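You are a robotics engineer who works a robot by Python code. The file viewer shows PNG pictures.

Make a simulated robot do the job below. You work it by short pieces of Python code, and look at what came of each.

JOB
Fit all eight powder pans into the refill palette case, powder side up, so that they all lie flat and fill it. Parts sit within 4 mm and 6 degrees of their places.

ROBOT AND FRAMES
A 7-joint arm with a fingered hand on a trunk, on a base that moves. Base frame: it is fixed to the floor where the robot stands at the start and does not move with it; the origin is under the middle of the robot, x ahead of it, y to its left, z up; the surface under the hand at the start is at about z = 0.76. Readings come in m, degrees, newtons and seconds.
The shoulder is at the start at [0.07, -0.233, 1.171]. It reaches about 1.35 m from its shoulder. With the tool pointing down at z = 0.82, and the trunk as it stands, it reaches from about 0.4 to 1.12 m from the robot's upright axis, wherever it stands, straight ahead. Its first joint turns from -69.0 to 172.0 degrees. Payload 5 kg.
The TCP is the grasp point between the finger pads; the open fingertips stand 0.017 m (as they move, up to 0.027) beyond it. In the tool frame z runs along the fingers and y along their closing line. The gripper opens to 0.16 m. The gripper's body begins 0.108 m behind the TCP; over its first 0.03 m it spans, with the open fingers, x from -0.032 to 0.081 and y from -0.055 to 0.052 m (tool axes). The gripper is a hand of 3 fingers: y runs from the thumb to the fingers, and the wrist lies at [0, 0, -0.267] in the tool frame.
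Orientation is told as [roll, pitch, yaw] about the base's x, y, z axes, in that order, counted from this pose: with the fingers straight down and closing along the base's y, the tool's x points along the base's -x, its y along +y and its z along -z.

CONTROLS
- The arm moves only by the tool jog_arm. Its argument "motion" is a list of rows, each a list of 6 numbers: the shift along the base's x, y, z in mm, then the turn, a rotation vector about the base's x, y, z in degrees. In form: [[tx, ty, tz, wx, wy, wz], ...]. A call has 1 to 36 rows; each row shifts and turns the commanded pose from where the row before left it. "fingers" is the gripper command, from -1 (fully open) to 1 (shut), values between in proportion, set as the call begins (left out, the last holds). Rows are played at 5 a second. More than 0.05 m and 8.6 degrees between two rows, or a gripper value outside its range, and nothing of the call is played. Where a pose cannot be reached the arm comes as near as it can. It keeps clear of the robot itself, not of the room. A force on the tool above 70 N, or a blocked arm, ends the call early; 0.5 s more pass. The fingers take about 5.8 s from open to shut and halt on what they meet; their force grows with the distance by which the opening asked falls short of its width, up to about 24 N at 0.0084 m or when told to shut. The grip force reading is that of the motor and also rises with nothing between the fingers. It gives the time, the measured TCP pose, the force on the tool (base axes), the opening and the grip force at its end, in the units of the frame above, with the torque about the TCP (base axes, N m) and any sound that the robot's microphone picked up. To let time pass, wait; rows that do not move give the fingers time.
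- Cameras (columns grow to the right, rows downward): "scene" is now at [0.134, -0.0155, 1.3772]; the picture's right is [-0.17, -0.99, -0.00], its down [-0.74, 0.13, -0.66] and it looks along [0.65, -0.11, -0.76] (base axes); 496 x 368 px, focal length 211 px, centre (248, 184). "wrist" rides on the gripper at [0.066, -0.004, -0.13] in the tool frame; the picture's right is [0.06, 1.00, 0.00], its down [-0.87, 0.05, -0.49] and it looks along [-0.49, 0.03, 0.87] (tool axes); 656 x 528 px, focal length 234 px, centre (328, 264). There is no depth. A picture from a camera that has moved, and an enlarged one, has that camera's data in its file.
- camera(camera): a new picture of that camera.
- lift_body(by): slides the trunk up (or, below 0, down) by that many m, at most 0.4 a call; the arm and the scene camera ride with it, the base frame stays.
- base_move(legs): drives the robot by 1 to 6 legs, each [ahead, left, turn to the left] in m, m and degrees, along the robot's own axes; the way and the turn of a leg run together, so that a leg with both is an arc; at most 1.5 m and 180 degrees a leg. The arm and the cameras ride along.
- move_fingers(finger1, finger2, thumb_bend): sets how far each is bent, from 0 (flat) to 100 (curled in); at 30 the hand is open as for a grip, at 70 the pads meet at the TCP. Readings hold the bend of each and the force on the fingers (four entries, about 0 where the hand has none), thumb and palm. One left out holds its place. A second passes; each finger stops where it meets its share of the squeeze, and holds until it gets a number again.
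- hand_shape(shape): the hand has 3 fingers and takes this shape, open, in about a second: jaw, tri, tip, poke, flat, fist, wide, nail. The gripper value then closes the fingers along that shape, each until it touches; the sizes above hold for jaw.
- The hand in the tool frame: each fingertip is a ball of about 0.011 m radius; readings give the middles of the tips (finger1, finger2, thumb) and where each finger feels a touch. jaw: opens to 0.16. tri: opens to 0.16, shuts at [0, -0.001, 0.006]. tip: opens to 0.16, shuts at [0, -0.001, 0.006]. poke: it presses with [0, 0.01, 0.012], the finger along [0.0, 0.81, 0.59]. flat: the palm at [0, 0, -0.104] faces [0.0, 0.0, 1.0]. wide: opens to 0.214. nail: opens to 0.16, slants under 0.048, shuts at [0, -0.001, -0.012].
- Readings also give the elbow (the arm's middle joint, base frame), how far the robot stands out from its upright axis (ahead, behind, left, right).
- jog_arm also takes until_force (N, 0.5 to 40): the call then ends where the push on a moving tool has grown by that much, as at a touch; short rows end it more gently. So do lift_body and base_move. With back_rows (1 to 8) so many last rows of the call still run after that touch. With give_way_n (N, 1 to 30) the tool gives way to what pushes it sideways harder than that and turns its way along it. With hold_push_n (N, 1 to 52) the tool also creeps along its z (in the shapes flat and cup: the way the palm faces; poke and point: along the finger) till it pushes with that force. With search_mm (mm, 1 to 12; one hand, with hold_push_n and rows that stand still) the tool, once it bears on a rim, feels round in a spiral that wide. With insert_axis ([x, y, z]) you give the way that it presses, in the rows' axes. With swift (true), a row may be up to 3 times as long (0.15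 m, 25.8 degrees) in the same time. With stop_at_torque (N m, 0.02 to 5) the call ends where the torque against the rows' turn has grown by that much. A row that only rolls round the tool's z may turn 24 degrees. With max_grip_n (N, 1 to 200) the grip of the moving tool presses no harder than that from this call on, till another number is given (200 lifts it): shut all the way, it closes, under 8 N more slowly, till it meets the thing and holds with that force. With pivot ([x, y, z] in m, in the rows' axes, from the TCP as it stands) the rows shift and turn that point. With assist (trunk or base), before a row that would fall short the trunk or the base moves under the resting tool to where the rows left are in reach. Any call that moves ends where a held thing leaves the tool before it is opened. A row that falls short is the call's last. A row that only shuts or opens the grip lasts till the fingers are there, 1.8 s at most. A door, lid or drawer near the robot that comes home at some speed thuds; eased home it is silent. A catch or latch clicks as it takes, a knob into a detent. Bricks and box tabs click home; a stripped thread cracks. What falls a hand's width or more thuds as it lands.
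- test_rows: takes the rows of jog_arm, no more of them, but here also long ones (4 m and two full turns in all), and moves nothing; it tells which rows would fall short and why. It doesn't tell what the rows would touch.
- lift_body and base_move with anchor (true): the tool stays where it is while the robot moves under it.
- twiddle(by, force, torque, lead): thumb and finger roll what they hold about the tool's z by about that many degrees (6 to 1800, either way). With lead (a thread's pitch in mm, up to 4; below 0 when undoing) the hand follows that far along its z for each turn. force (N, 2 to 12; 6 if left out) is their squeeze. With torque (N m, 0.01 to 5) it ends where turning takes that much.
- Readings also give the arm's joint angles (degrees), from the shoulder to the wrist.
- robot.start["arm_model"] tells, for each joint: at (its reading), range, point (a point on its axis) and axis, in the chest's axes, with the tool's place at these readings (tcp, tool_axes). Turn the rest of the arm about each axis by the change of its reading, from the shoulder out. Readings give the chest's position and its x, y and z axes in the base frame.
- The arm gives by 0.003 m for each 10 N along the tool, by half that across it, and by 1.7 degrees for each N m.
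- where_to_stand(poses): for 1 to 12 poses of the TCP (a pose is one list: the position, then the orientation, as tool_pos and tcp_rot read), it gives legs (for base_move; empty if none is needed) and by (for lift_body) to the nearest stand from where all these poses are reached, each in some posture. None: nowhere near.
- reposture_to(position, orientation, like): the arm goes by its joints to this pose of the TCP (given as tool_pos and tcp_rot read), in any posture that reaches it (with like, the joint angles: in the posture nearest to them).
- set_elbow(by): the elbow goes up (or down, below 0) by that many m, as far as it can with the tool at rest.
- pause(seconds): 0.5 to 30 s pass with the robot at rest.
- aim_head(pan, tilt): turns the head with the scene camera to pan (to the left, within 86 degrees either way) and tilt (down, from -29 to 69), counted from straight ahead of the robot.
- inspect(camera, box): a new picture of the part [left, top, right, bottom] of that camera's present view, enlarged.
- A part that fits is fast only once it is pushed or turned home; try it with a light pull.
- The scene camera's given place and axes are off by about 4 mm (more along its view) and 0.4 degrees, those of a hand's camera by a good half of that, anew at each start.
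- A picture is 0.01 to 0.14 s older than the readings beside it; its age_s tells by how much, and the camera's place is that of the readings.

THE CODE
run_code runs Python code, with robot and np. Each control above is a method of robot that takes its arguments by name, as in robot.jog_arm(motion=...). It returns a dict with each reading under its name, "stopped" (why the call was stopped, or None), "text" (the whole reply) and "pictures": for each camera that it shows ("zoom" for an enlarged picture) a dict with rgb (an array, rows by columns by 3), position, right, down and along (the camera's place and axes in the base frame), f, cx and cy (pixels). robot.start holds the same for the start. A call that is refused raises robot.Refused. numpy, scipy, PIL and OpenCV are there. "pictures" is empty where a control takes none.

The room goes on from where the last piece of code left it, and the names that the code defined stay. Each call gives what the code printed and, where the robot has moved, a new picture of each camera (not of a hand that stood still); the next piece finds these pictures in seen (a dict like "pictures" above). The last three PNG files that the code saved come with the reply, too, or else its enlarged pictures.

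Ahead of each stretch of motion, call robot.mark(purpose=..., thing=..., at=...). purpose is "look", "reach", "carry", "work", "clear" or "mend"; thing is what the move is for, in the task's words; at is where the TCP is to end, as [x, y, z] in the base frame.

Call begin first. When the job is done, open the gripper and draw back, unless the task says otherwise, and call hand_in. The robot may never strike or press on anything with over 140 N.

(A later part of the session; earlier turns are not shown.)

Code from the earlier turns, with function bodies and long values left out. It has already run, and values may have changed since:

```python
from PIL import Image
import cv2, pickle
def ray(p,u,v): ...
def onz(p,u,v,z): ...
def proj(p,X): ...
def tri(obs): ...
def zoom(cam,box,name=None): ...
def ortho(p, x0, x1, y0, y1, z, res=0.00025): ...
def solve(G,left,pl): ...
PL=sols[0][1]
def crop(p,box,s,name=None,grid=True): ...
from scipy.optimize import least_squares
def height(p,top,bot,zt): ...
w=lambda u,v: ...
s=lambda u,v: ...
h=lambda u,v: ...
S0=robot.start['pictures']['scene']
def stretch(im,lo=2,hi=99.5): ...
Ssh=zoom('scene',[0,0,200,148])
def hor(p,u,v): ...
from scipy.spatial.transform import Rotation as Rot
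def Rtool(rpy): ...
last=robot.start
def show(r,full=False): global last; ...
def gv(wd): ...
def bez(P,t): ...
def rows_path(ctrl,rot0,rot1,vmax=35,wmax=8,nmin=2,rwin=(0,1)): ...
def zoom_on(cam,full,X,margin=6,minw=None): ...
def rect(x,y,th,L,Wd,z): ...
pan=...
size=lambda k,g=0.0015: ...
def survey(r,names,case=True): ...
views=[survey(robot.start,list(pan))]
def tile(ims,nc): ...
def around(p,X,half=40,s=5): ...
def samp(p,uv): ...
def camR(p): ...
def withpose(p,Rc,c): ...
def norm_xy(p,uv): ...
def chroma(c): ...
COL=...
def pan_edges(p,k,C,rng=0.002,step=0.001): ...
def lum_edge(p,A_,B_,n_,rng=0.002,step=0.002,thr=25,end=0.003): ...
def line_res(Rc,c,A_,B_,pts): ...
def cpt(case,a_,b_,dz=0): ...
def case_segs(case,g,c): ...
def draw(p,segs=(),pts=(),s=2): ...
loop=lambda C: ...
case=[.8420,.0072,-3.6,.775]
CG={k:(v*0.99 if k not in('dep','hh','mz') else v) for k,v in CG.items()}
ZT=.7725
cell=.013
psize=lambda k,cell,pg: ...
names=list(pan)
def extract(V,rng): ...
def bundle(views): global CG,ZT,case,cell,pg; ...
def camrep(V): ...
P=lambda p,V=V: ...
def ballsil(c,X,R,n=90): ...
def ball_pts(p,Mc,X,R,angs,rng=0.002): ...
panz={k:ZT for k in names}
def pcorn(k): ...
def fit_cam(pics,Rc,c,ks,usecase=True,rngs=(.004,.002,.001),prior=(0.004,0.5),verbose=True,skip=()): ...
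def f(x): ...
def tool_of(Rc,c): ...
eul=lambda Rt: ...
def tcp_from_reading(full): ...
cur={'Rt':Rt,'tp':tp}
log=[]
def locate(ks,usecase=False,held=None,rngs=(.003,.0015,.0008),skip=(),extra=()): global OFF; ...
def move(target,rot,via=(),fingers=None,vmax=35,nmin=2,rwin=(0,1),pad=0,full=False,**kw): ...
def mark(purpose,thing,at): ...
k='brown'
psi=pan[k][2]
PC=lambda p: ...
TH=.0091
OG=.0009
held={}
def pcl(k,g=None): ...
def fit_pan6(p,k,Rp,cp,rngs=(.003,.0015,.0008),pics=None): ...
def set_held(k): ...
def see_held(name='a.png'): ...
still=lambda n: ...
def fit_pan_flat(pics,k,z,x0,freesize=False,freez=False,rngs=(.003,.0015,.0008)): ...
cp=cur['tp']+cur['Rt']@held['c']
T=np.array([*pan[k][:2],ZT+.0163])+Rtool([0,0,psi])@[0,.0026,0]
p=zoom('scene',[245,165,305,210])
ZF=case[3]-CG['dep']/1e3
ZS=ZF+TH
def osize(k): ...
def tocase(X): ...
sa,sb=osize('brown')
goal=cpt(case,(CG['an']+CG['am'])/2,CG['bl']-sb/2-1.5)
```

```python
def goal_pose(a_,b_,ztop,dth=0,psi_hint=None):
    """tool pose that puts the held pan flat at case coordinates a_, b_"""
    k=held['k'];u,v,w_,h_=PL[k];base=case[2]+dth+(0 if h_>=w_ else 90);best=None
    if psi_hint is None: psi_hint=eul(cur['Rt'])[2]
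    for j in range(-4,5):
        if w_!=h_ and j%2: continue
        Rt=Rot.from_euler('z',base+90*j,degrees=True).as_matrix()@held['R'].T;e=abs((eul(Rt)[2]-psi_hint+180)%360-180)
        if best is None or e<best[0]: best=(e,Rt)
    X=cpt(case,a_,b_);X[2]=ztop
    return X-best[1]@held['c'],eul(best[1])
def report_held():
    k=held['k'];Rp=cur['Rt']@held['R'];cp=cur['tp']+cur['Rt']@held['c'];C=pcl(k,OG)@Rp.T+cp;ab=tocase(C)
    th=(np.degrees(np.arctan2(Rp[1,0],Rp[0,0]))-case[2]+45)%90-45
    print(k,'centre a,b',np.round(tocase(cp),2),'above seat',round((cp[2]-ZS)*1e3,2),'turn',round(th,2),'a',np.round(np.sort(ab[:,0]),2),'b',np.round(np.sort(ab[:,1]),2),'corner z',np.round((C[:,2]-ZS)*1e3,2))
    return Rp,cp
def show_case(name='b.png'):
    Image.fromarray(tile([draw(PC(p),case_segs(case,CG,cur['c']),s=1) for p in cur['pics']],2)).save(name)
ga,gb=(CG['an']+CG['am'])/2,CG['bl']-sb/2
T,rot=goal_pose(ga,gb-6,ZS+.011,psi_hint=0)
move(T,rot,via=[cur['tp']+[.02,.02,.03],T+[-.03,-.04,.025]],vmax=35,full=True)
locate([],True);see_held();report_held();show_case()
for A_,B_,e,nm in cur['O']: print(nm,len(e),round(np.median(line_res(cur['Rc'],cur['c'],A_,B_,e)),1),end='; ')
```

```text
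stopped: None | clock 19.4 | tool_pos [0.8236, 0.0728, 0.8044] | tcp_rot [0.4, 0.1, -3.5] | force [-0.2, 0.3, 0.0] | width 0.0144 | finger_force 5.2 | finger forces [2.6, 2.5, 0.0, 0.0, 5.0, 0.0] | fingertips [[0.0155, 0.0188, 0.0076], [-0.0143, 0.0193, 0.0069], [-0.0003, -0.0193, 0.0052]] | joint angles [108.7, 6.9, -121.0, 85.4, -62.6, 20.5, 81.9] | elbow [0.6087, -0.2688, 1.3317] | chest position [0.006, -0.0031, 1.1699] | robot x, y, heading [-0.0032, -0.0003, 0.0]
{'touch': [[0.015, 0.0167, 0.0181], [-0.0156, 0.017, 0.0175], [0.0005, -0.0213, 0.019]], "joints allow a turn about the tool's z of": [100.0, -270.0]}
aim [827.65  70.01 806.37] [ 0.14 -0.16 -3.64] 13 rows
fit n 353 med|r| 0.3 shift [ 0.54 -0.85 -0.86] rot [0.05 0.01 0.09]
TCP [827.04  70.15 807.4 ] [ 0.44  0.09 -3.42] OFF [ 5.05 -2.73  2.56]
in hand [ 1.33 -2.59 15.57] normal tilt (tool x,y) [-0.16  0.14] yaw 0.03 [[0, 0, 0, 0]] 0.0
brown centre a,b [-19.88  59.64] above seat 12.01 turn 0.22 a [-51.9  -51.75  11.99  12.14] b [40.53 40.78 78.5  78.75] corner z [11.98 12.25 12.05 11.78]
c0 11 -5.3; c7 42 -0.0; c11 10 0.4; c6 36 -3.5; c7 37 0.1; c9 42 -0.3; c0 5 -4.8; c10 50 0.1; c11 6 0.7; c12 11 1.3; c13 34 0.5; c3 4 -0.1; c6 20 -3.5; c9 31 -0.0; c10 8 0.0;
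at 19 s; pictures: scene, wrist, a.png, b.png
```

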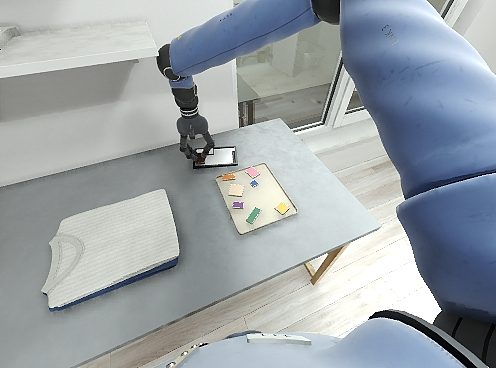

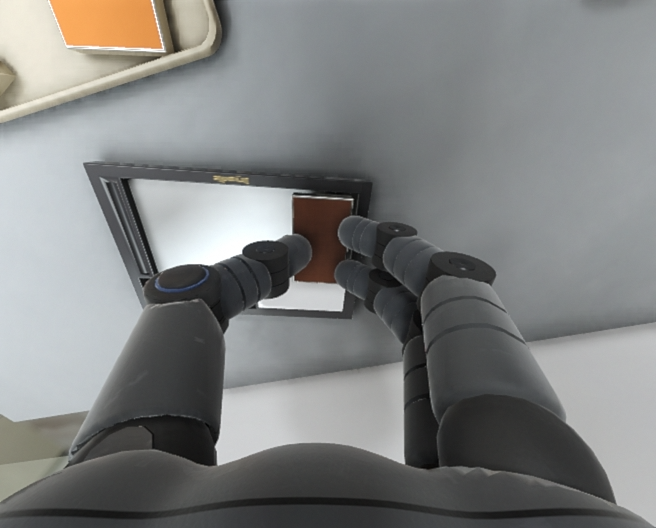

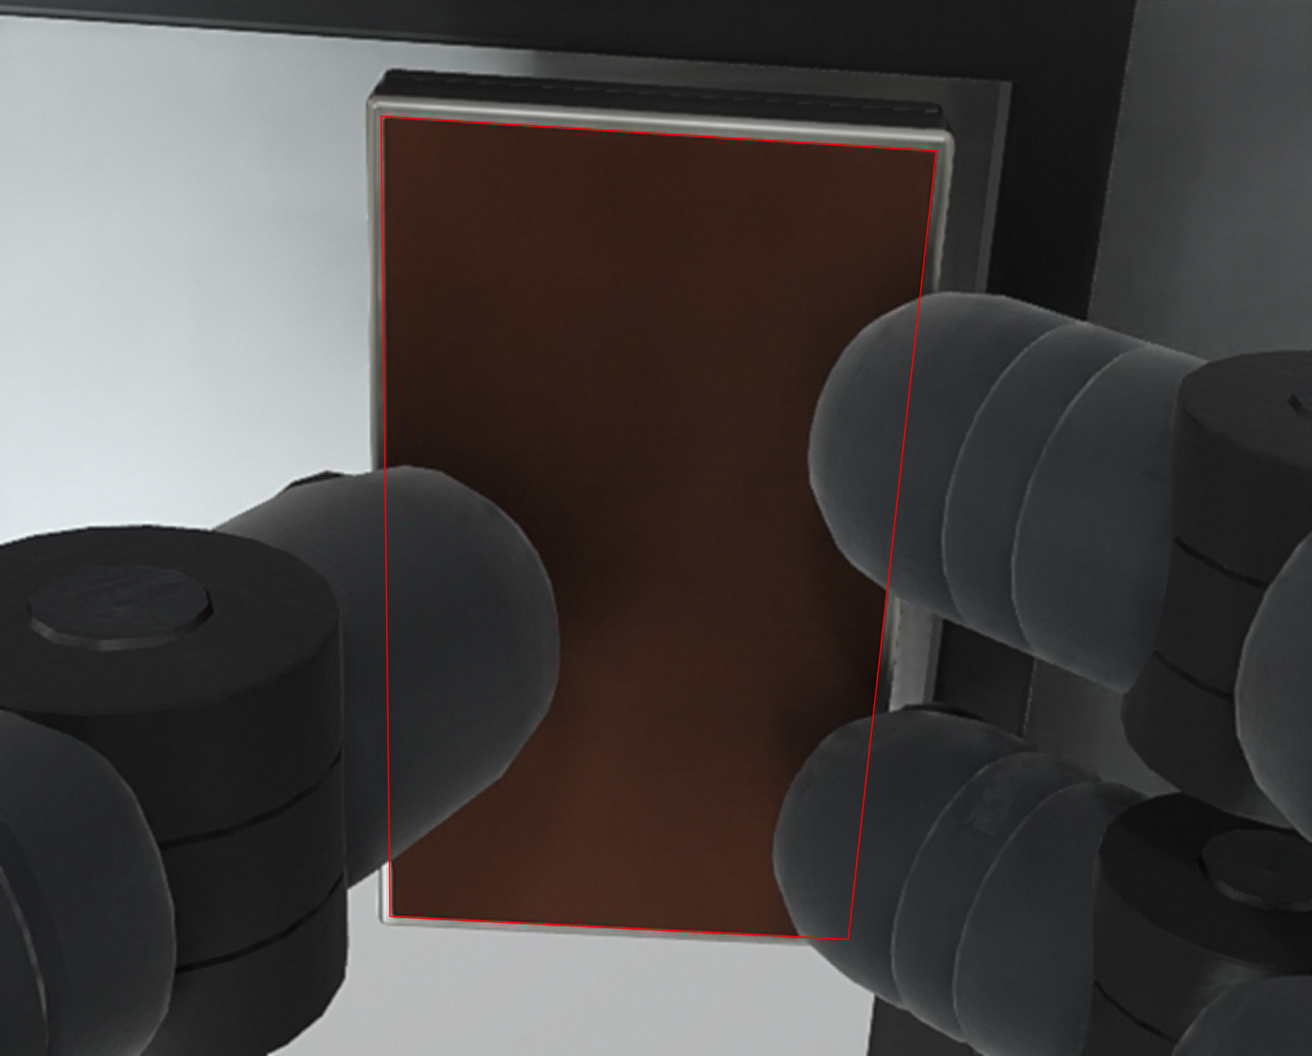

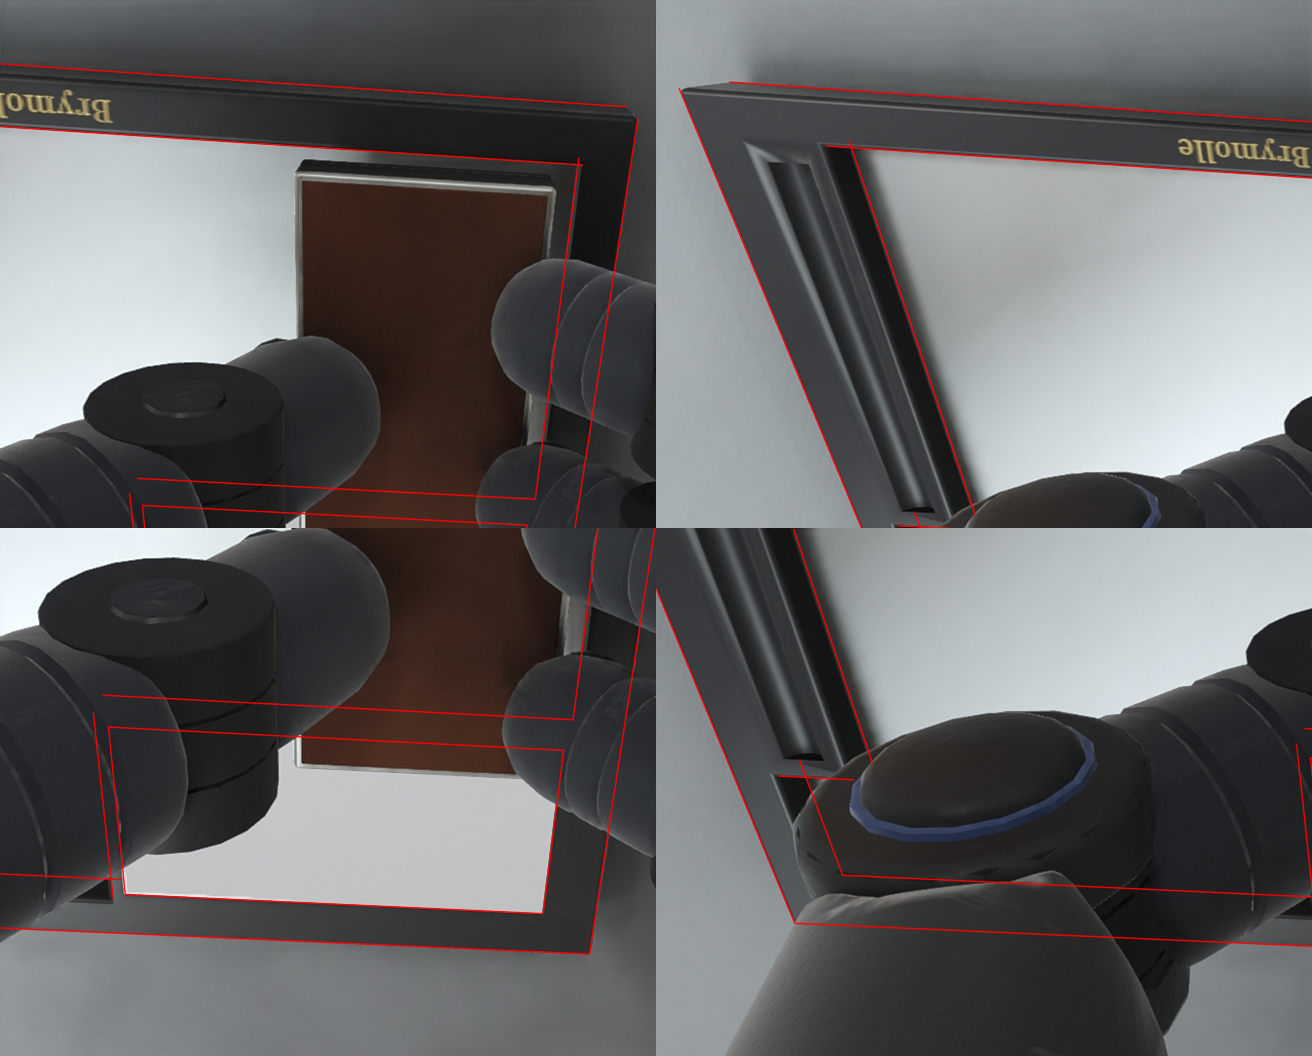

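```python
_pan_edges=pan_edges;COL0={k_:v.copy() for k_,v in COL.items()}
def pan_edges(p,k,C,rng=0.002,step=0.001):
    g=np.linspace(.12,.88,14);X=np.array([C[0]+a_*(C[1]-C[0])+b_*(C[3]-C[0]) for a_ in g for b_ in g])
    I=samp(p,proj(p,X)[None])[0];I=I[~np.isnan(I).any(1)];ref=chroma(COL0[k])-1/3
    if len(I):
        d=chroma(I)-1/3;ok=(d@ref>0.5*ref@ref)&(d@ref>0.85*np.linalg.norm(d,axis=1)*np.linalg.norm(ref))
        COL[k]=np.median(I[ok],0) if ok.sum()>=4 else COL0[k]
    return _pan_edges(p,k,C,rng,step)
CG['rr']=0.5;CG['ro']=0.5
def case_segs(case,g,c):
    S=[]
    inner=[(g['an'],g['bl']),(g['am'],g['bl']),(g['am'],g['bm']),(g['af'],g['bm']),(g['af'],g['br']),(g['ab'],g['br']),(g['ab'],g['bb']),(g['an'],g['bb'])]
    outer=[(-g['oa'],g['ob']),(-g['oa'],-g['ob']),(g['oa'],-g['ob']),(g['oa'],g['ob'])]
    mir=[(g['m0'],g['m3']),(g['m1'],g['m3']),(g['m1'],g['m2']),(g['m0'],g['m2'])];Z=np.array([0,0,1.])
    for poly,dz0,dz1,rr in((inner,0,-g['dep'],g['rr']),(outer,0,-g['hh'],g['ro']),(mir,g['mz'],g['mz'],0)):
        for i in range(len(poly)):
            A_,B_=cpt(case,*poly[i]),cpt(case,*poly[(i+1)%len(poly)]);t=(B_-A_)/np.linalg.norm(B_-A_);n_=np.array([t[1],-t[0],0]);s_=(c-A_)@n_
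            if s_>0: d=Z*dz1/1e3
            else:
                ph=np.arctan2(-s_,(c-A_)[2]);d=(Z*dz0+rr*((np.cos(ph)-1)*n_+(np.sin(ph)-1)*Z))/1e3
            S.append((A_+d,B_+d,n_))
    return S
# all case views: (pictures, Rc, c, pans seen)
zor=zoom_on('wrist',cur['full'],pcorn('orange'),8)
fixed=['orange','blue','cream','purple','yellow','green','pink']
CV=[dict(pics=[V_['case']],pp=[(V_[k_],k_) for k_ in fixed if V_.get(k_) is not None],Rc=V_['Rc'],c=V_['c']) for V_ in views]
CV.append(dict(pics=list(cur['pics']),pp=[(zor,'orange')],Rc=cur['Rc'],c=cur['c']))
for V_ in CV: V_['PE']=[(s_[0],s_[1],e) for p,k_ in V_['pp'] for s_,e in zip(loop(pcorn(k_)),pan_edges(withpose(p,V_['Rc'],V_['c']),k_,pcorn(k_),.0015)) if len(e)>2]
def case_bundle(CV,free,rng=.001):
    global case,CG
    for V_ in CV:
        S=case_segs(case,CG,V_['c']);V_['CE']=[np.concatenate([lum_edge(withpose(p,V_['Rc'],V_['c']),*s_,rng=rng,thr=18) for p in V_['pics']]) for s_ in S]
    n=len(free);x0=np.r_[case,[CG[k_] for k_ in free],np.zeros(6*len(CV))]
    def un(x): return x[:4],{**CG,**dict(zip(free,x[4:4+n]))},[(Rot.from_rotvec(q[3:]).as_matrix()@V_['Rc'],V_['c']+q[:3]) for q,V_ in zip(x[4+n:].reshape(-1,6),CV)]
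    def f(x,rep=False):
        cs,g,cams=un(x);res=[]
        for V_,(Rc,c) in zip(CV,cams):
            rr=[line_res(Rc,c,s_[0],s_[1],e) for s_,e in zip(case_segs(cs,g,c),V_['CE'])];r2=[line_res(Rc,c,*q) for q in V_['PE']];res+=rr+r2
            if rep: print([(i,len(a_),round(float(np.median(a_)),1)) for i,a_ in enumerate(rr) if len(a_)],np.median(abs(np.concatenate(r2))) if r2 else None)
        return np.concatenate(res+[(x[4:4+n]-x0[4:4+n])*.5])
    s_=least_squares(f,x0,loss='soft_l1',f_scale=.6,x_scale='jac',max_nfev=50);f(s_.x,True)
    cs,CG,cams=un(s_.x);case=list(cs)
    for V_,(Rc,c) in zip(CV,cams): V_['Rc'],V_['c']=Rc,c
    print(np.round(case,5),{k_:round(float(v),2) for k_,v in CG.items()})
case_bundle(CV,list(CG))
Rt,tp=tool_of(CV[-1]['Rc'],CV[-1]['c']);cur.update(Rt=Rt,tp=tp,Rc=CV[-1]['Rc'],c=CV[-1]['c']);print(tp,eul(Rt))
ZF=case[3]-CG['dep']/1e3;ZS=ZF+TH
see_held(None);report_held();show_case()
```

```text
[(0, 29, -0.1), (1, 36, 0.1), (2, 16, 0.4), (3, 43, -0.1), (4, 10, 0.4), (5, 4, -0.1), (6, 36, 0.4), (7, 75, -0.0), (8, 83, 0.0), (9, 56, 0.2), (10, 90, -0.1), (11, 1, -0.3), (12, 15, -0.1), (13, 34, -0.0), (14, 15, 0.4), (15, 34, -0.0)] 0.321865632589692
[(0, 29, 0.9), (1, 36, -0.0), (2, 17, -0.1), (3, 43, -0.2), (4, 9, -0.5), (5, 4, -0.3), (6, 36, 0.2), (7, 75, -0.1), (8, 3, -0.1), (9, 57, 0.0), (10, 90, -0.0), (11, 57, -0.1), (12, 15, -0.2), (13, 34, -0.2), (14, 15, -0.0), (15, 34, -0.0)] 0.21372516997026064
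[(0, 13, 1.7), (1, 36, 0.0), (2, 17, -0.1), (3, 43, 0.2), (4, 8, -0.4), (5, 4, 0.1), (6, 36, 0.3), (7, 62, -0.1), (8, 2, 1.1), (9, 57, -0.0), (10, 90, 0.1), (11, 32, 0.2), (12, 15, -0.1), (13, 34, -0.2), (14, 15, -0.2), (15, 34, -0.1)] 0.12262727387017397
[(0, 15, -5.4), (1, 2, -0.0), (2, 3, -6.5), (3, 7, 0.4), (4, 2, 2.0), (5, 1, 0.5), (6, 57, -0.3), (7, 82, 0.1), (8, 1, -0.2), (9, 73, -0.1), (10, 58, -0.0), (11, 17, 0.0), (12, 11, 0.3), (13, 34, 0.3), (14, 3, 0.6), (15, 2, 6.3)] 0.3588422752208085
[ 0.8417  0.0071 -3.6396  0.7764] {'an': -51.93, 'af': 51.49, 'bl': 84.37, 'br': -84.18, 'am': 13.23, 'bm': 6.81, 'ab': 25.86, 'bb': -71.42, 'oa': 59.84, 'ob': 92.15, 'dep': 5.34, 'hh': 9.88, 'm0': 15.73, 'm1': 50.02, 'm2': 9.3, 'm3': 82.42, 'mz': 0.44, 'rr': 0.7, 'ro': 0.8}
[0.82729926 0.0703575  0.8071341 ] [ 0.33934235  0.14364519 -3.48306604]
in hand [ 1.26 -2.51 15.71] normal tilt (tool x,y) [0.04 0.14] yaw 0.02 [[32, 55, 45, 50]] 0.13
brown centre a,b [-19.69  59.79] above seat 11.25 turn 0.18 a [-51.69 -51.57  12.2   12.32] b [40.71 40.91 78.68 78.88] corner z [11.26 11.38 11.24 11.13]
at 19 s; pictures: b.png
```

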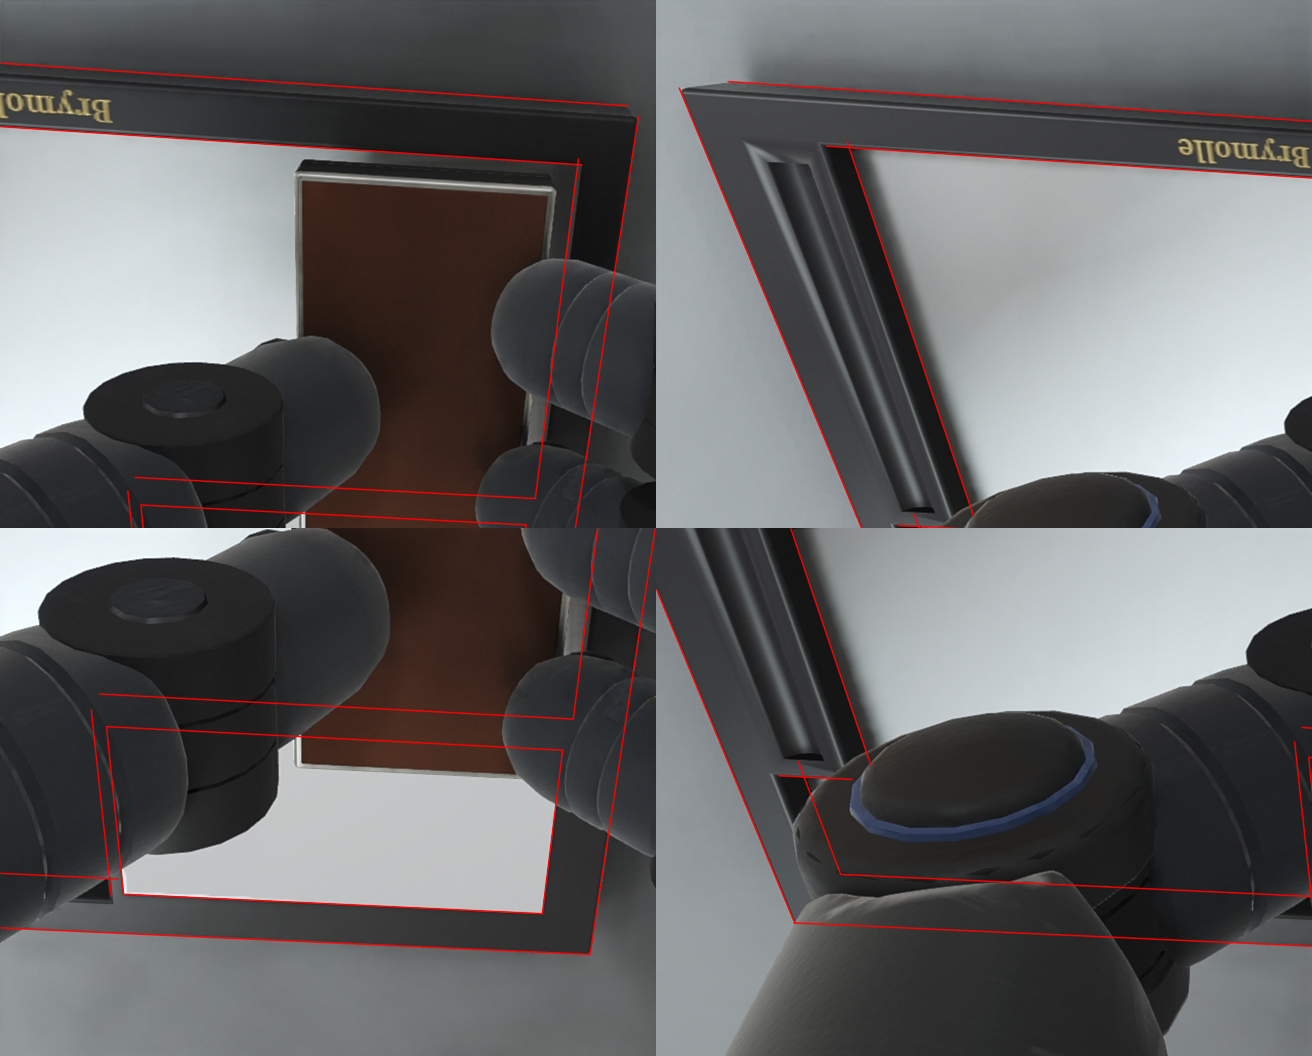

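```python
seated=[]
def look(name='a.png',skip=()):
    locate(seated,True,rngs=(.003,.0012,.0006),skip=skip);see_held(None);r=report_held()
    if name:
        p=held['pic'];Image.fromarray(cv2.resize((255*(p['rgb']/255.)**0.7).astype(np.uint8),None,fx=1.5,fy=1.5,interpolation=cv2.INTER_CUBIC)).save(name)
    return r
ga,gb=-19.3,CG['bl']-sb/2
T,rot=goal_pose(ga,gb-1.8,ZS+.0062)
move(T,rot,vmax=3)
look(skip=(0,));
```

```text
stopped: None | clock 20.2 | tool_pos [0.8233, 0.0766, 0.7999] | tcp_rot [0.4, 0.1, -3.5] | force [0.0, -0.7, -0.7] | width 0.0144 | finger_force 4.9 | finger forces [2.4, 2.5, 0.0, 0.0, 4.9, 0.1] | fingertips [[0.0155, 0.0188, 0.0076], [-0.0143, 0.0193, 0.0069], [-0.0003, -0.0193, 0.0052]]
{'touch': [[0.0155, 0.0165, 0.018], [-0.015, 0.0176, 0.0179], [0.0, -0.0208, 0.0193]], "joints allow a turn about the tool's z of": [90.0, -270.0]}
aim [827.91  74.17 802.08] [ 0.14  0.04 -3.66] 3 rows
fit n 346 med|r| 0.16 shift [-1.6   1.21  0.11] rot [ 0.09 -0.    0.06]
TCP [827.4   74.21 800.88] [ 0.32  0.09 -3.51] OFF [ 3.45 -1.24  2.66]
in hand [ 1.26 -2.51 15.74] normal tilt (tool x,y) [0.06 0.16] yaw 0.02 [[28, 55, 45, 50]] 0.13
brown centre a,b [-19.81  63.64] above seat 4.97 turn 0.15 a [-51.81 -51.7   12.08  12.19] b [44.57 44.74 82.54 82.71] corner z [5.   5.04 4.94 4.9 ]
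at 20 s; pictures: scene, wrist, a.png
```

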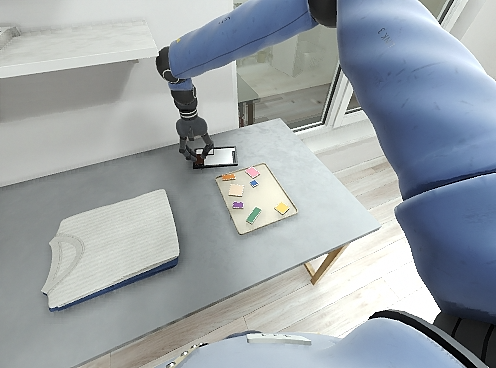

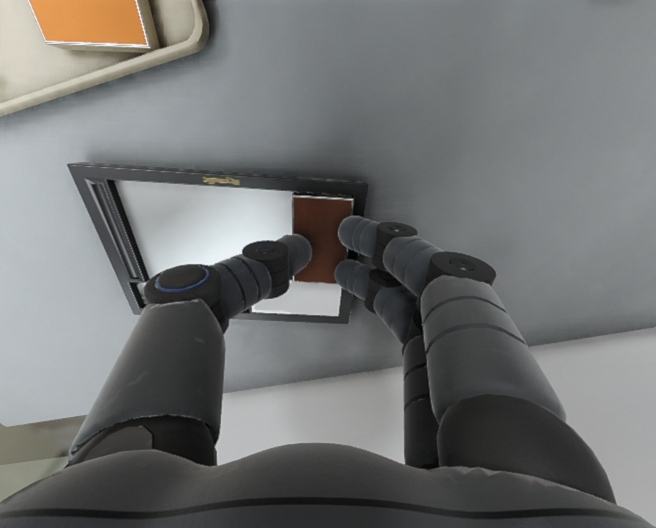

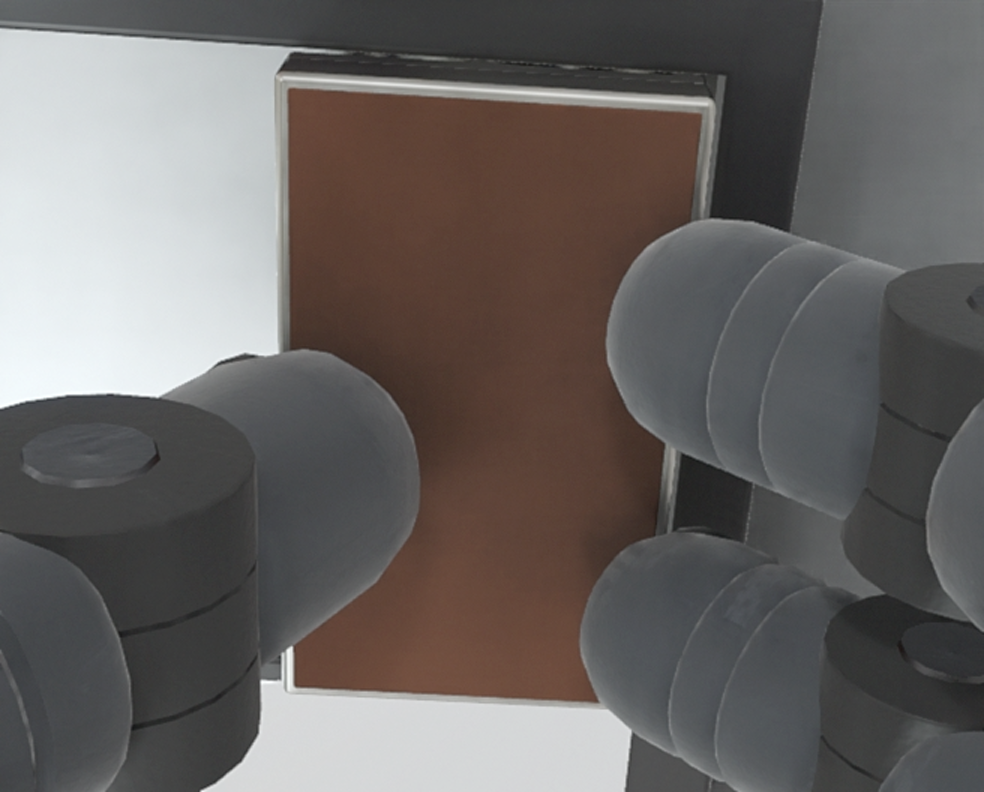

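```python
T,rot=goal_pose(ga,gb-0.1,ZS+.0012)
move(T,rot,vmax=2,pad=2)
look(skip=(0,));
```

```text
stopped: None | clock 21.3 | tool_pos [0.8237, 0.0772, 0.7941] | tcp_rot [-0.3, -0.2, -4.1] | force [-0.2, 0.3, -0.4] | width 0.0145 | finger_force 5.5 | finger forces [2.2, 3.0, 0.0, 0.0, 5.0, 0.1] | fingertips [[0.0155, 0.0188, 0.0076], [-0.0143, 0.0193, 0.0069], [-0.0003, -0.0193, 0.0052]]
{'mean force': [-0.43, -0.26, -0.31], 'touch': [[0.0153, 0.0169, 0.0178], [-0.0166, 0.0169, 0.0179], [0.0005, -0.0233, 0.0185]], "joints allow a turn about the tool's z of": [90.0, -270.0]}
aim [828.01  75.86 797.1 ] [ 0.16  0.06 -3.66] 5 rows
fit n 375 med|r| 0.17 shift [ 0.3  -2.71  0.67] rot [ 0.06 -0.04  0.17]
TCP [827.95  74.89 797.16] [-0.15 -0.31 -3.85] OFF [ 3.85 -3.6   3.37]
in hand [ 1.34 -2.6  15.63] normal tilt (tool x,y) [ 0.5  -0.23] yaw 0.08 [[31, 55, 45, 50]] 0.14
brown centre a,b [-19.29  64.14] above seat 1.37 turn -0.14 a [-51.28 -51.19  12.6   12.69] b [45.08 45.23 83.05 83.2 ] corner z [1.85 0.95 0.89 1.79]
at 21 s; pictures: scene, wrist, a.png
```

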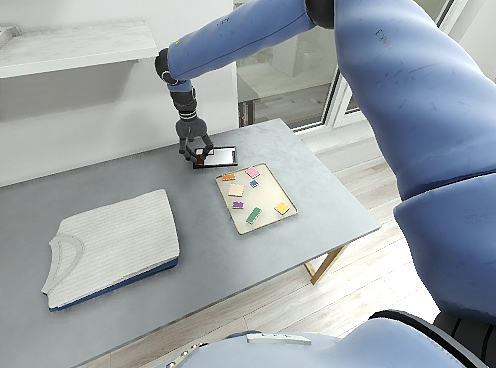

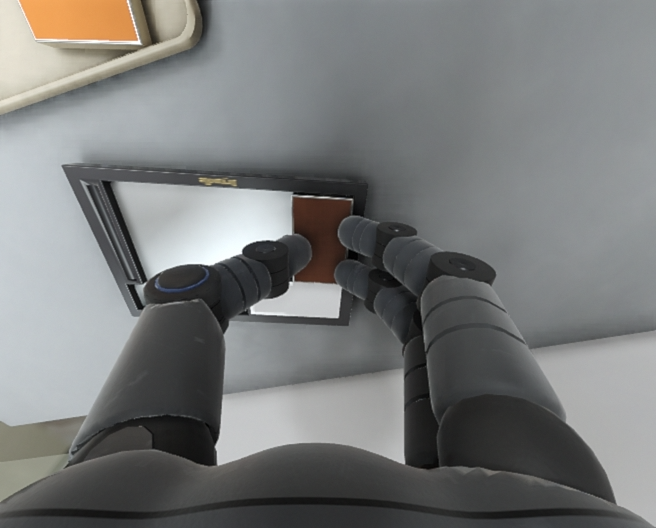

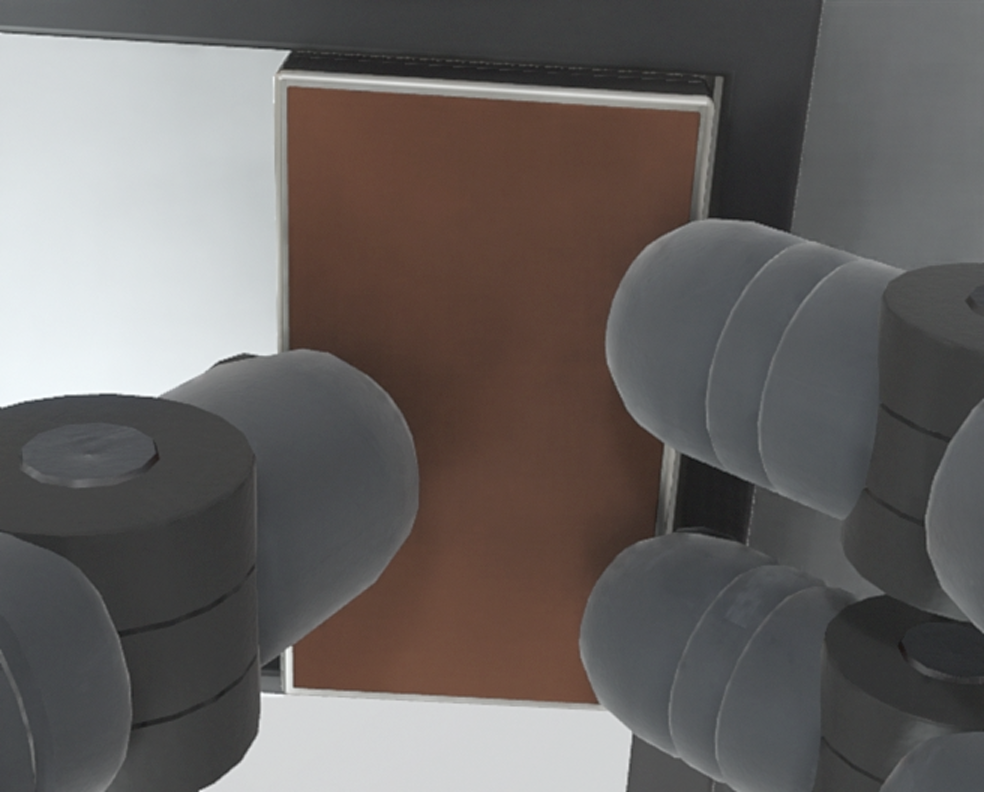

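```python
def nudge(da,db,dz,n=2,pad=2,rot=(0,0,0),**kw):
    d=(cpt(case,da,db,dz)-cpt(case,0,0))*1e3
    r=show(robot.jog_arm(motion=[list(np.r_[d,rot]/n)]*n+still(pad),**kw));cur['tp']=cur['tp']+d/1e3;return r
nudge(-0.2,1.1,-0.9,rot=(0.15,0.15,0.1))
look(skip=(0,));
```

```text
stopped: None | clock 22.2 | tool_pos [0.8245, 0.0792, 0.7947] | tcp_rot [-0.3, -0.2, -4.1] | force [0.7, 0.1, 0.4] | width 0.0145 | finger_force 5.3 | finger forces [2.1, 2.9, 0.1, 0.0, 5.3, 0.0] | fingertips [[0.0155, 0.0188, 0.0076], [-0.0143, 0.0193, 0.0069], [-0.0003, -0.0193, 0.0052]]
{'mean force': [0.13, -0.84, -0.12], 'touch': [[0.0149, 0.0174, 0.0179], [-0.0159, 0.0163, 0.0187], [0.0001, -0.0221, 0.0191]], "joints allow a turn about the tool's z of": [100.0, -270.0]}
fit n 378 med|r| 0.15 shift [-1.43  1.6  -0.72] rot [ 0.07 -0.02  0.15]
TCP [827.49  75.96 796.22] [-0.18 -0.34 -3.85] OFF [ 2.47 -1.65  2.67]
in hand [ 1.29 -2.64 15.71] normal tilt (tool x,y) [ 0.53 -0.29] yaw 0.1 [[30, 55, 45, 50]] 0.14
brown centre a,b [-19.76  65.14] above seat 0.35 turn -0.11 a [-51.74 -51.66  12.15  12.22] b [46.09 46.21 84.06 84.19] corner z [ 0.87 -0.1  -0.17  0.8 ]
at 22 s; pictures: scene, wrist, a.png
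```

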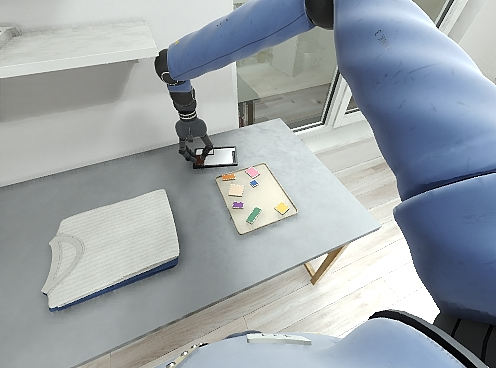

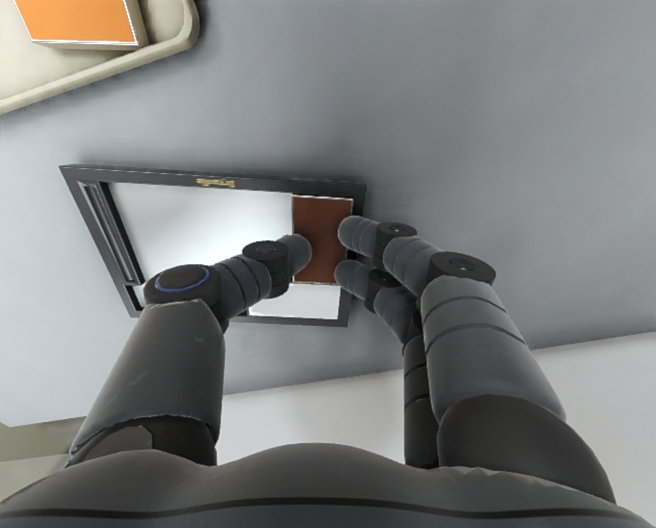

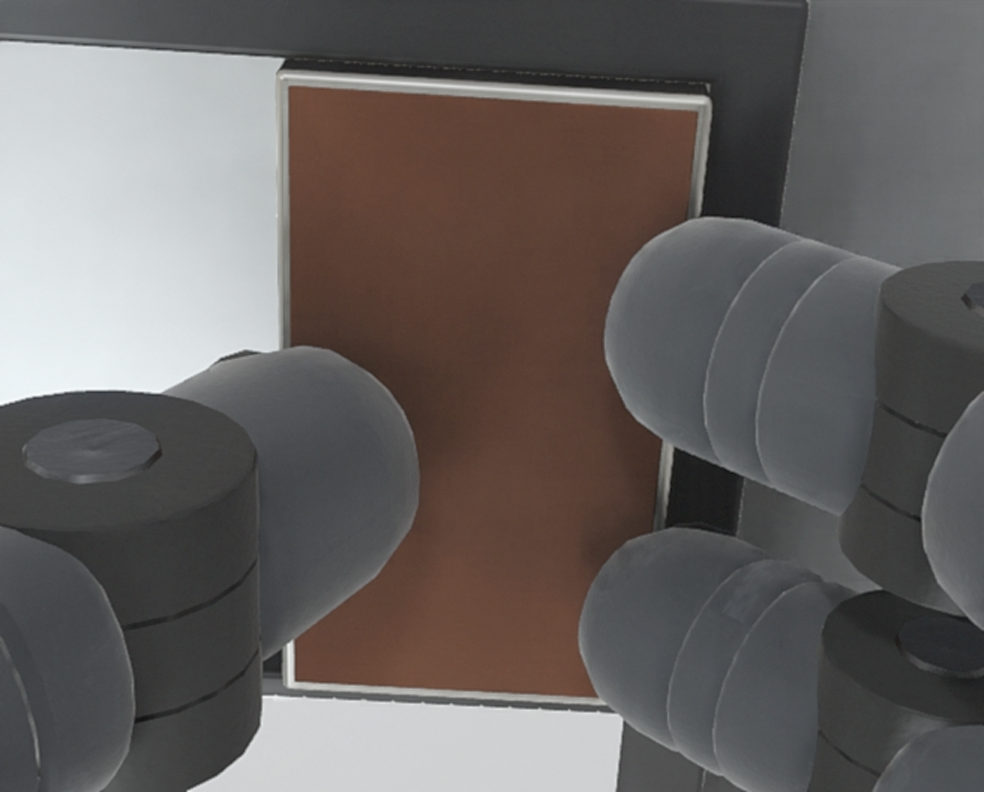

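```python
def seat():
    k=held['k'];Rp,cp=look(skip=(0,))
    x0=[cp[0],cp[1],np.degrees(np.arctan2(Rp[1,0],Rp[0,0]))]
    x,n_,e=fit_pan_flat([PC(held['pic'])],k,cp[2],x0,freez=True,rngs=(.0015,.0008))
    pan[k]=list(x[:3]);panz[k]=x[3];seated.append(k) if k not in seated else None
    print('flat fit',np.round(tocase(x[:2]),2),'z-seat',round((x[3]-ZS)*1e3,2),n_,round(e,2))
mark('clear','brown powder pan',cur['tp'])
show(robot.jog_arm(motion=still(1),fingers=gv(.024)))
seat()
```

```text
stopped: None | clock 23.2 | tool_pos [0.8245, 0.0794, 0.7948] | tcp_rot [-0.3, -0.2, -4.1] | force [0.8, 0.4, -0.3] | width 0.0224 | finger_force 0.1 | finger forces [0.0, 0.1, 0.0, 0.0, 0.0, 0.0] | fingertips [[0.0143, 0.0226, 0.0072], [-0.0145, 0.0221, 0.0062], [0.001, -0.0239, 0.0053]]
{'mean force': [0.22, 0.04, -0.25], "joints allow a turn about the tool's z of": [100.0, -270.0]}
fit n 388 med|r| 0.15 shift [-0.05 -0.36 -0.  ] rot [ 0.07 -0.01  0.16]
TCP [827.5   76.17 796.34] [-0.16 -0.34 -3.86] OFF [ 2.45 -1.66  2.68]
in hand [ 1.14 -2.89 16.83] normal tilt (tool x,y) [-0.33 -0.31] yaw 0.1 [[61, 55, 56, 55]] 0.12
brown centre a,b [-19.6  65.1] above seat -0.64 turn -0.12 a [-51.59 -51.51  12.3   12.38] b [46.04 46.18 84.02 84.15] corner z [-0.59 -0.6  -0.7  -0.69]
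flat fit [-19.61  65.1 ] z-seat -0.63 [37 33 34 33] 0.12
at 23 s; pictures: scene, wrist, a.png
```

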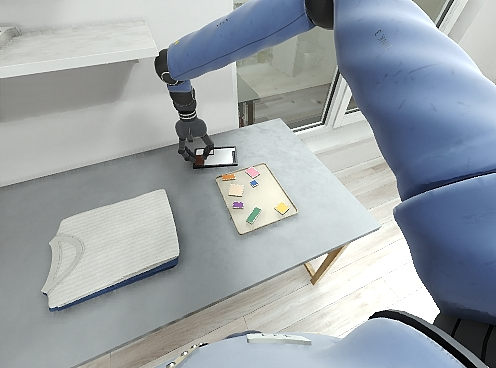

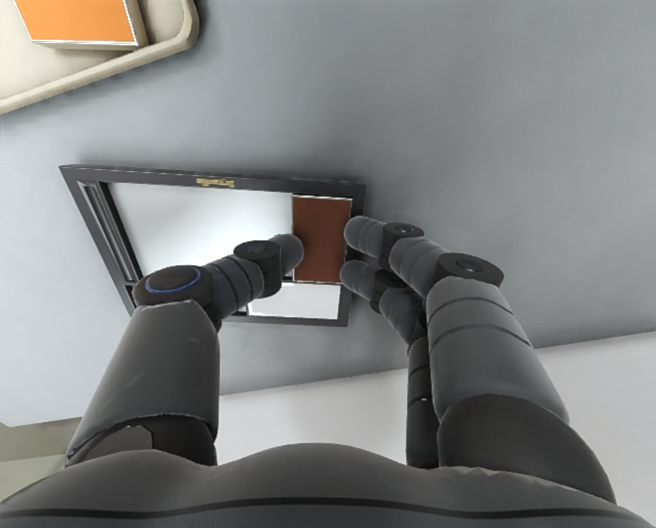

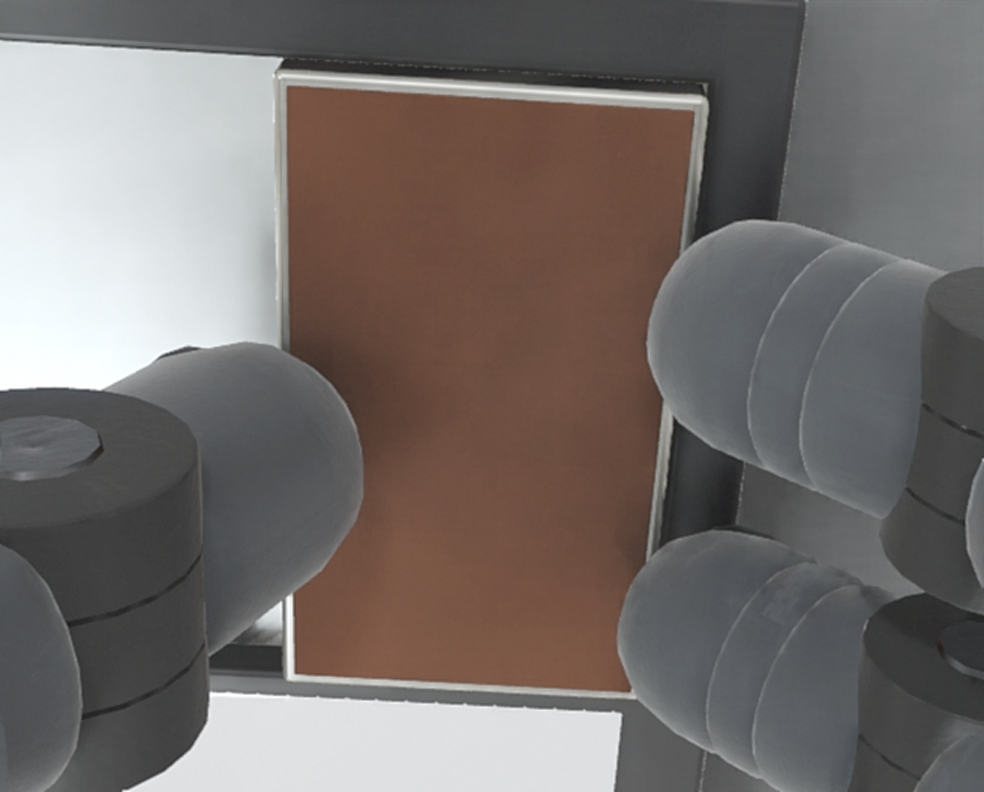

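```python
ZS=panz['brown']
aim={'p':cur['tp'].copy(),'R':Rot.from_rotvec([.15,.15,.1],degrees=True).as_matrix()@cur['Rt']}
def move(target,rot,via=(),fingers=None,vmax=35,nmin=2,rwin=(0,1),pad=0,full=False,gain=.7,**kw):
    bp=aim['p']+gain*(cur['tp']-aim['p']);bR=Rot.from_rotvec(.35*Rot.from_matrix(cur['Rt']@aim['R'].T).as_rotvec()).as_matrix()@aim['R']
    rows=rows_path([bp,*via,target],eul(bR),rot,vmax=vmax,nmin=nmin,rwin=rwin)+[[0]*6]*pad
    if fingers is not None: kw['fingers']=fingers
    r=show(robot.jog_arm(motion=rows,**kw),full);print('aim',np.round(np.array(target)*1e3,2),np.round(rot,2),len(rows),'rows')
    cur['tp']=np.array(target);cur['Rt']=Rtool(rot);aim.update(p=cur['tp'].copy(),R=cur['Rt'].copy());return r
def ontray(): return [n for n in names if n not in seated]
def grasp_pt(k,psi,dz=0,dx=0,zt=.0155,yc=.0026): return np.array([*pan[k][:2],ZT+zt+dz])+Rtool([0,0,psi])@[dx,yc,0]
def near(k): return sorted(ontray(),key=lambda n:np.hypot(*(np.array(pan[n][:2])-pan[k][:2])))[:4]
def look_tray(k):
    locate(near(k));set_held(k);print('pan in tool',np.round(held['c']*1e3,2))
    Image.fromarray(draw(PC(cur['pics'][0]),loop(pcorn(k)),s=1)).save('a.png')
k='green';psi=pan[k][2]+90;T=grasp_pt(k,psi,.003)
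mark('reach','green powder pan',grasp_pt(k,psi))
move(T,[0,0,psi],via=[cur['tp']+[0,0,.04],cur['tp']+[-.05,-.05,.05],T+[0,0,.06],T+[0,0,.04]],fingers=gv(.046),vmax=40,rwin=(.12,.85))
look_tray(k)
```

```text
stopped: None | clock 26.6 | tool_pos [0.5166, -0.0971, 0.793] | tcp_rot [0.3, 0.0, 48.5] | force [0.7, -0.7, 0.3] | width 0.0443 | finger_force 0.1 | finger forces [0.0, 0.0, 0.0, 0.0, 0.0, 0.0] | fingertips [[0.0149, 0.0326, 0.0068], [-0.015, 0.033, 0.0075], [0.0003, -0.0345, 0.0058]]
{"joints allow a turn about the tool's z of": [120.0, -220.0], 'the forearm leant on something, up to 10 N': ''}
aim [521.17 -98.75 795.21] [ 0.   0.  48.5] 14 rows
fit n 637 med|r| 0.33 shift [ 1.79  2.16 -0.69] rot [-0.08 -0.03 -0.05]
TCP [521.1  -97.52 795.31] [-1.000e-02  6.000e-02  4.852e+01] OFF [4.37 0.28 1.93]
pan in tool [ 0.85 -3.47 18.6 ]
at 27 s; pictures: scene, wrist, a.png
```

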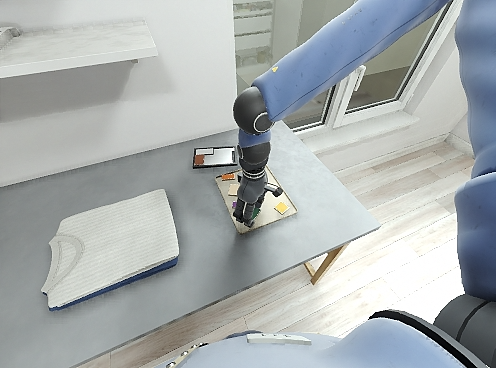

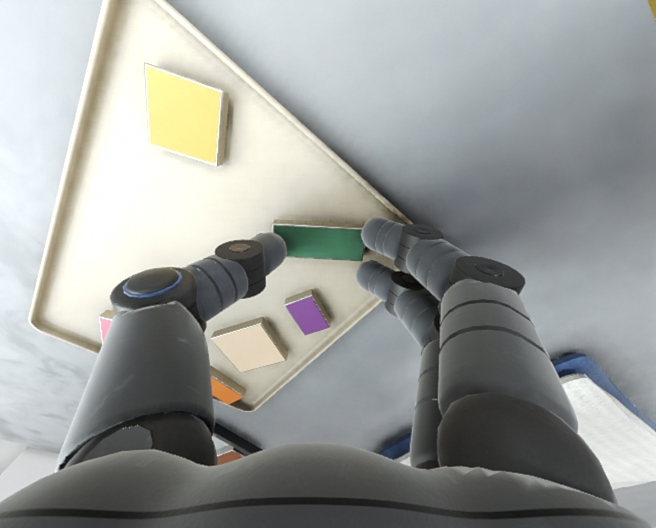

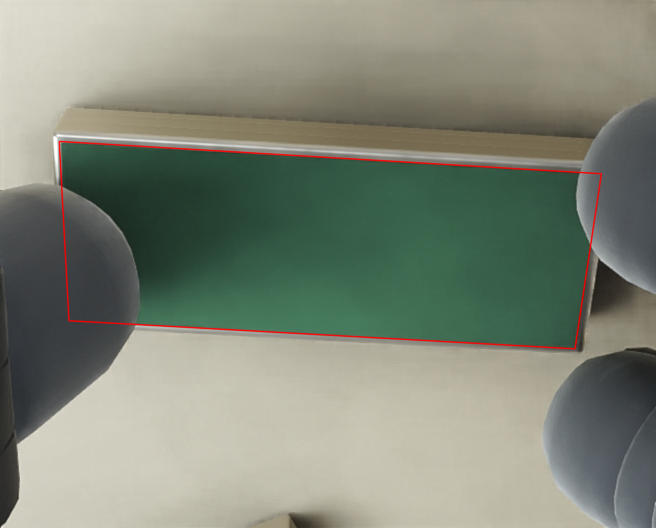

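```python
print(last['text'])
AM=robot.start['arm_model']
def fk(r):
    q=np.array(r['joint angles'])-AM['at'];Rm=np.eye(3);t=np.zeros(3);pts=[]
    for i in range(7):
        p_=np.array(AM['point'][i]);pts.append(Rm@p_+t);Ri=Rot.from_rotvec(np.array(AM['axis'][i])*q[i],degrees=True).as_matrix()
        t=t+Rm@(p_-Ri@p_);Rm=Rm@Ri
    pts.append(Rm@AM['tcp']+t)
    return np.array(pts)@np.array(r['chest axes'])+r['chest position']
for L_ in (log[-2],log[-1]): print(np.round(fk(L_['r'])[3:],3),np.round(proj(S0,fk(L_['r'])[4:]),0).tolist())
p=zoom('scene',[0,0,200,148]);Image.fromarray(np.hstack([Ssh['rgb'],p['rgb']])).resize((1488,552),Image.LANCZOS).save('a.png')
```

```text
clock: 26.6
tool_pos: [0.5166, -0.0971, 0.793]
tcp_rot: [0.3, 0.0, 48.5]
force: [0.7, -0.7, 0.3]
wrist_torque: [-0.03, -0.01, 0.01]
width: 0.0443
finger_force: 0.1
shape: tri
bend: [59.0, 59.0, 59.0]
finger forces: [0.0, 0.0, 0.0, 0.0, 0.0, 0.0]
fingertips: [[0.0149, 0.0326, 0.0068], [-0.015, 0.033, 0.0075], [0.0003, -0.0345, 0.0058]]
joint angles: [117.0, 25.9, -125.7, 135.3, -57.2, 1.7, 53.6]
elbow: [0.5417, -0.4523, 1.3888]
joints allow a turn about the tool's z of: [120.0, -220.0]
the forearm leant on something, up to 10 N
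trunk travel left (down, up): [-0.561, 0.379]
robot x, y, heading: [-0.0032, -0.0003, 0.0]
stands out: [0.632, 0.28, 0.28, 0.549]
chest position: [0.005, -0.0044, 1.1694]
chest axes: [[1.0, -0.0001, -0.0039], [0.0001, 1.0, 0.0031], [0.0039, -0.0031, 1.0]]
head pan, tilt: [-9.6, 48.8]
[[ 0.612 -0.262  1.323]
 [ 0.786  0.087  1.152]
 [ 0.818  0.08   1.063]
 [ 0.818  0.08   1.008]
 [ 0.82   0.078  0.796]] [[172.0, 66.0], [182.0, 92.0], [186.0, 108.0], [198.0, 155.0]]
[[ 0.542 -0.454  1.385]
 [ 0.51  -0.096  1.157]
 [ 0.513 -0.095  1.063]
 [ 0.513 -0.095  1.008]
 [ 0.514 -0.095  0.796]] [[256.0, 110.0], [255.0, 147.0], [254.0, 164.0], [253.0, 211.0]]
at 27 s; pictures: a.png
```

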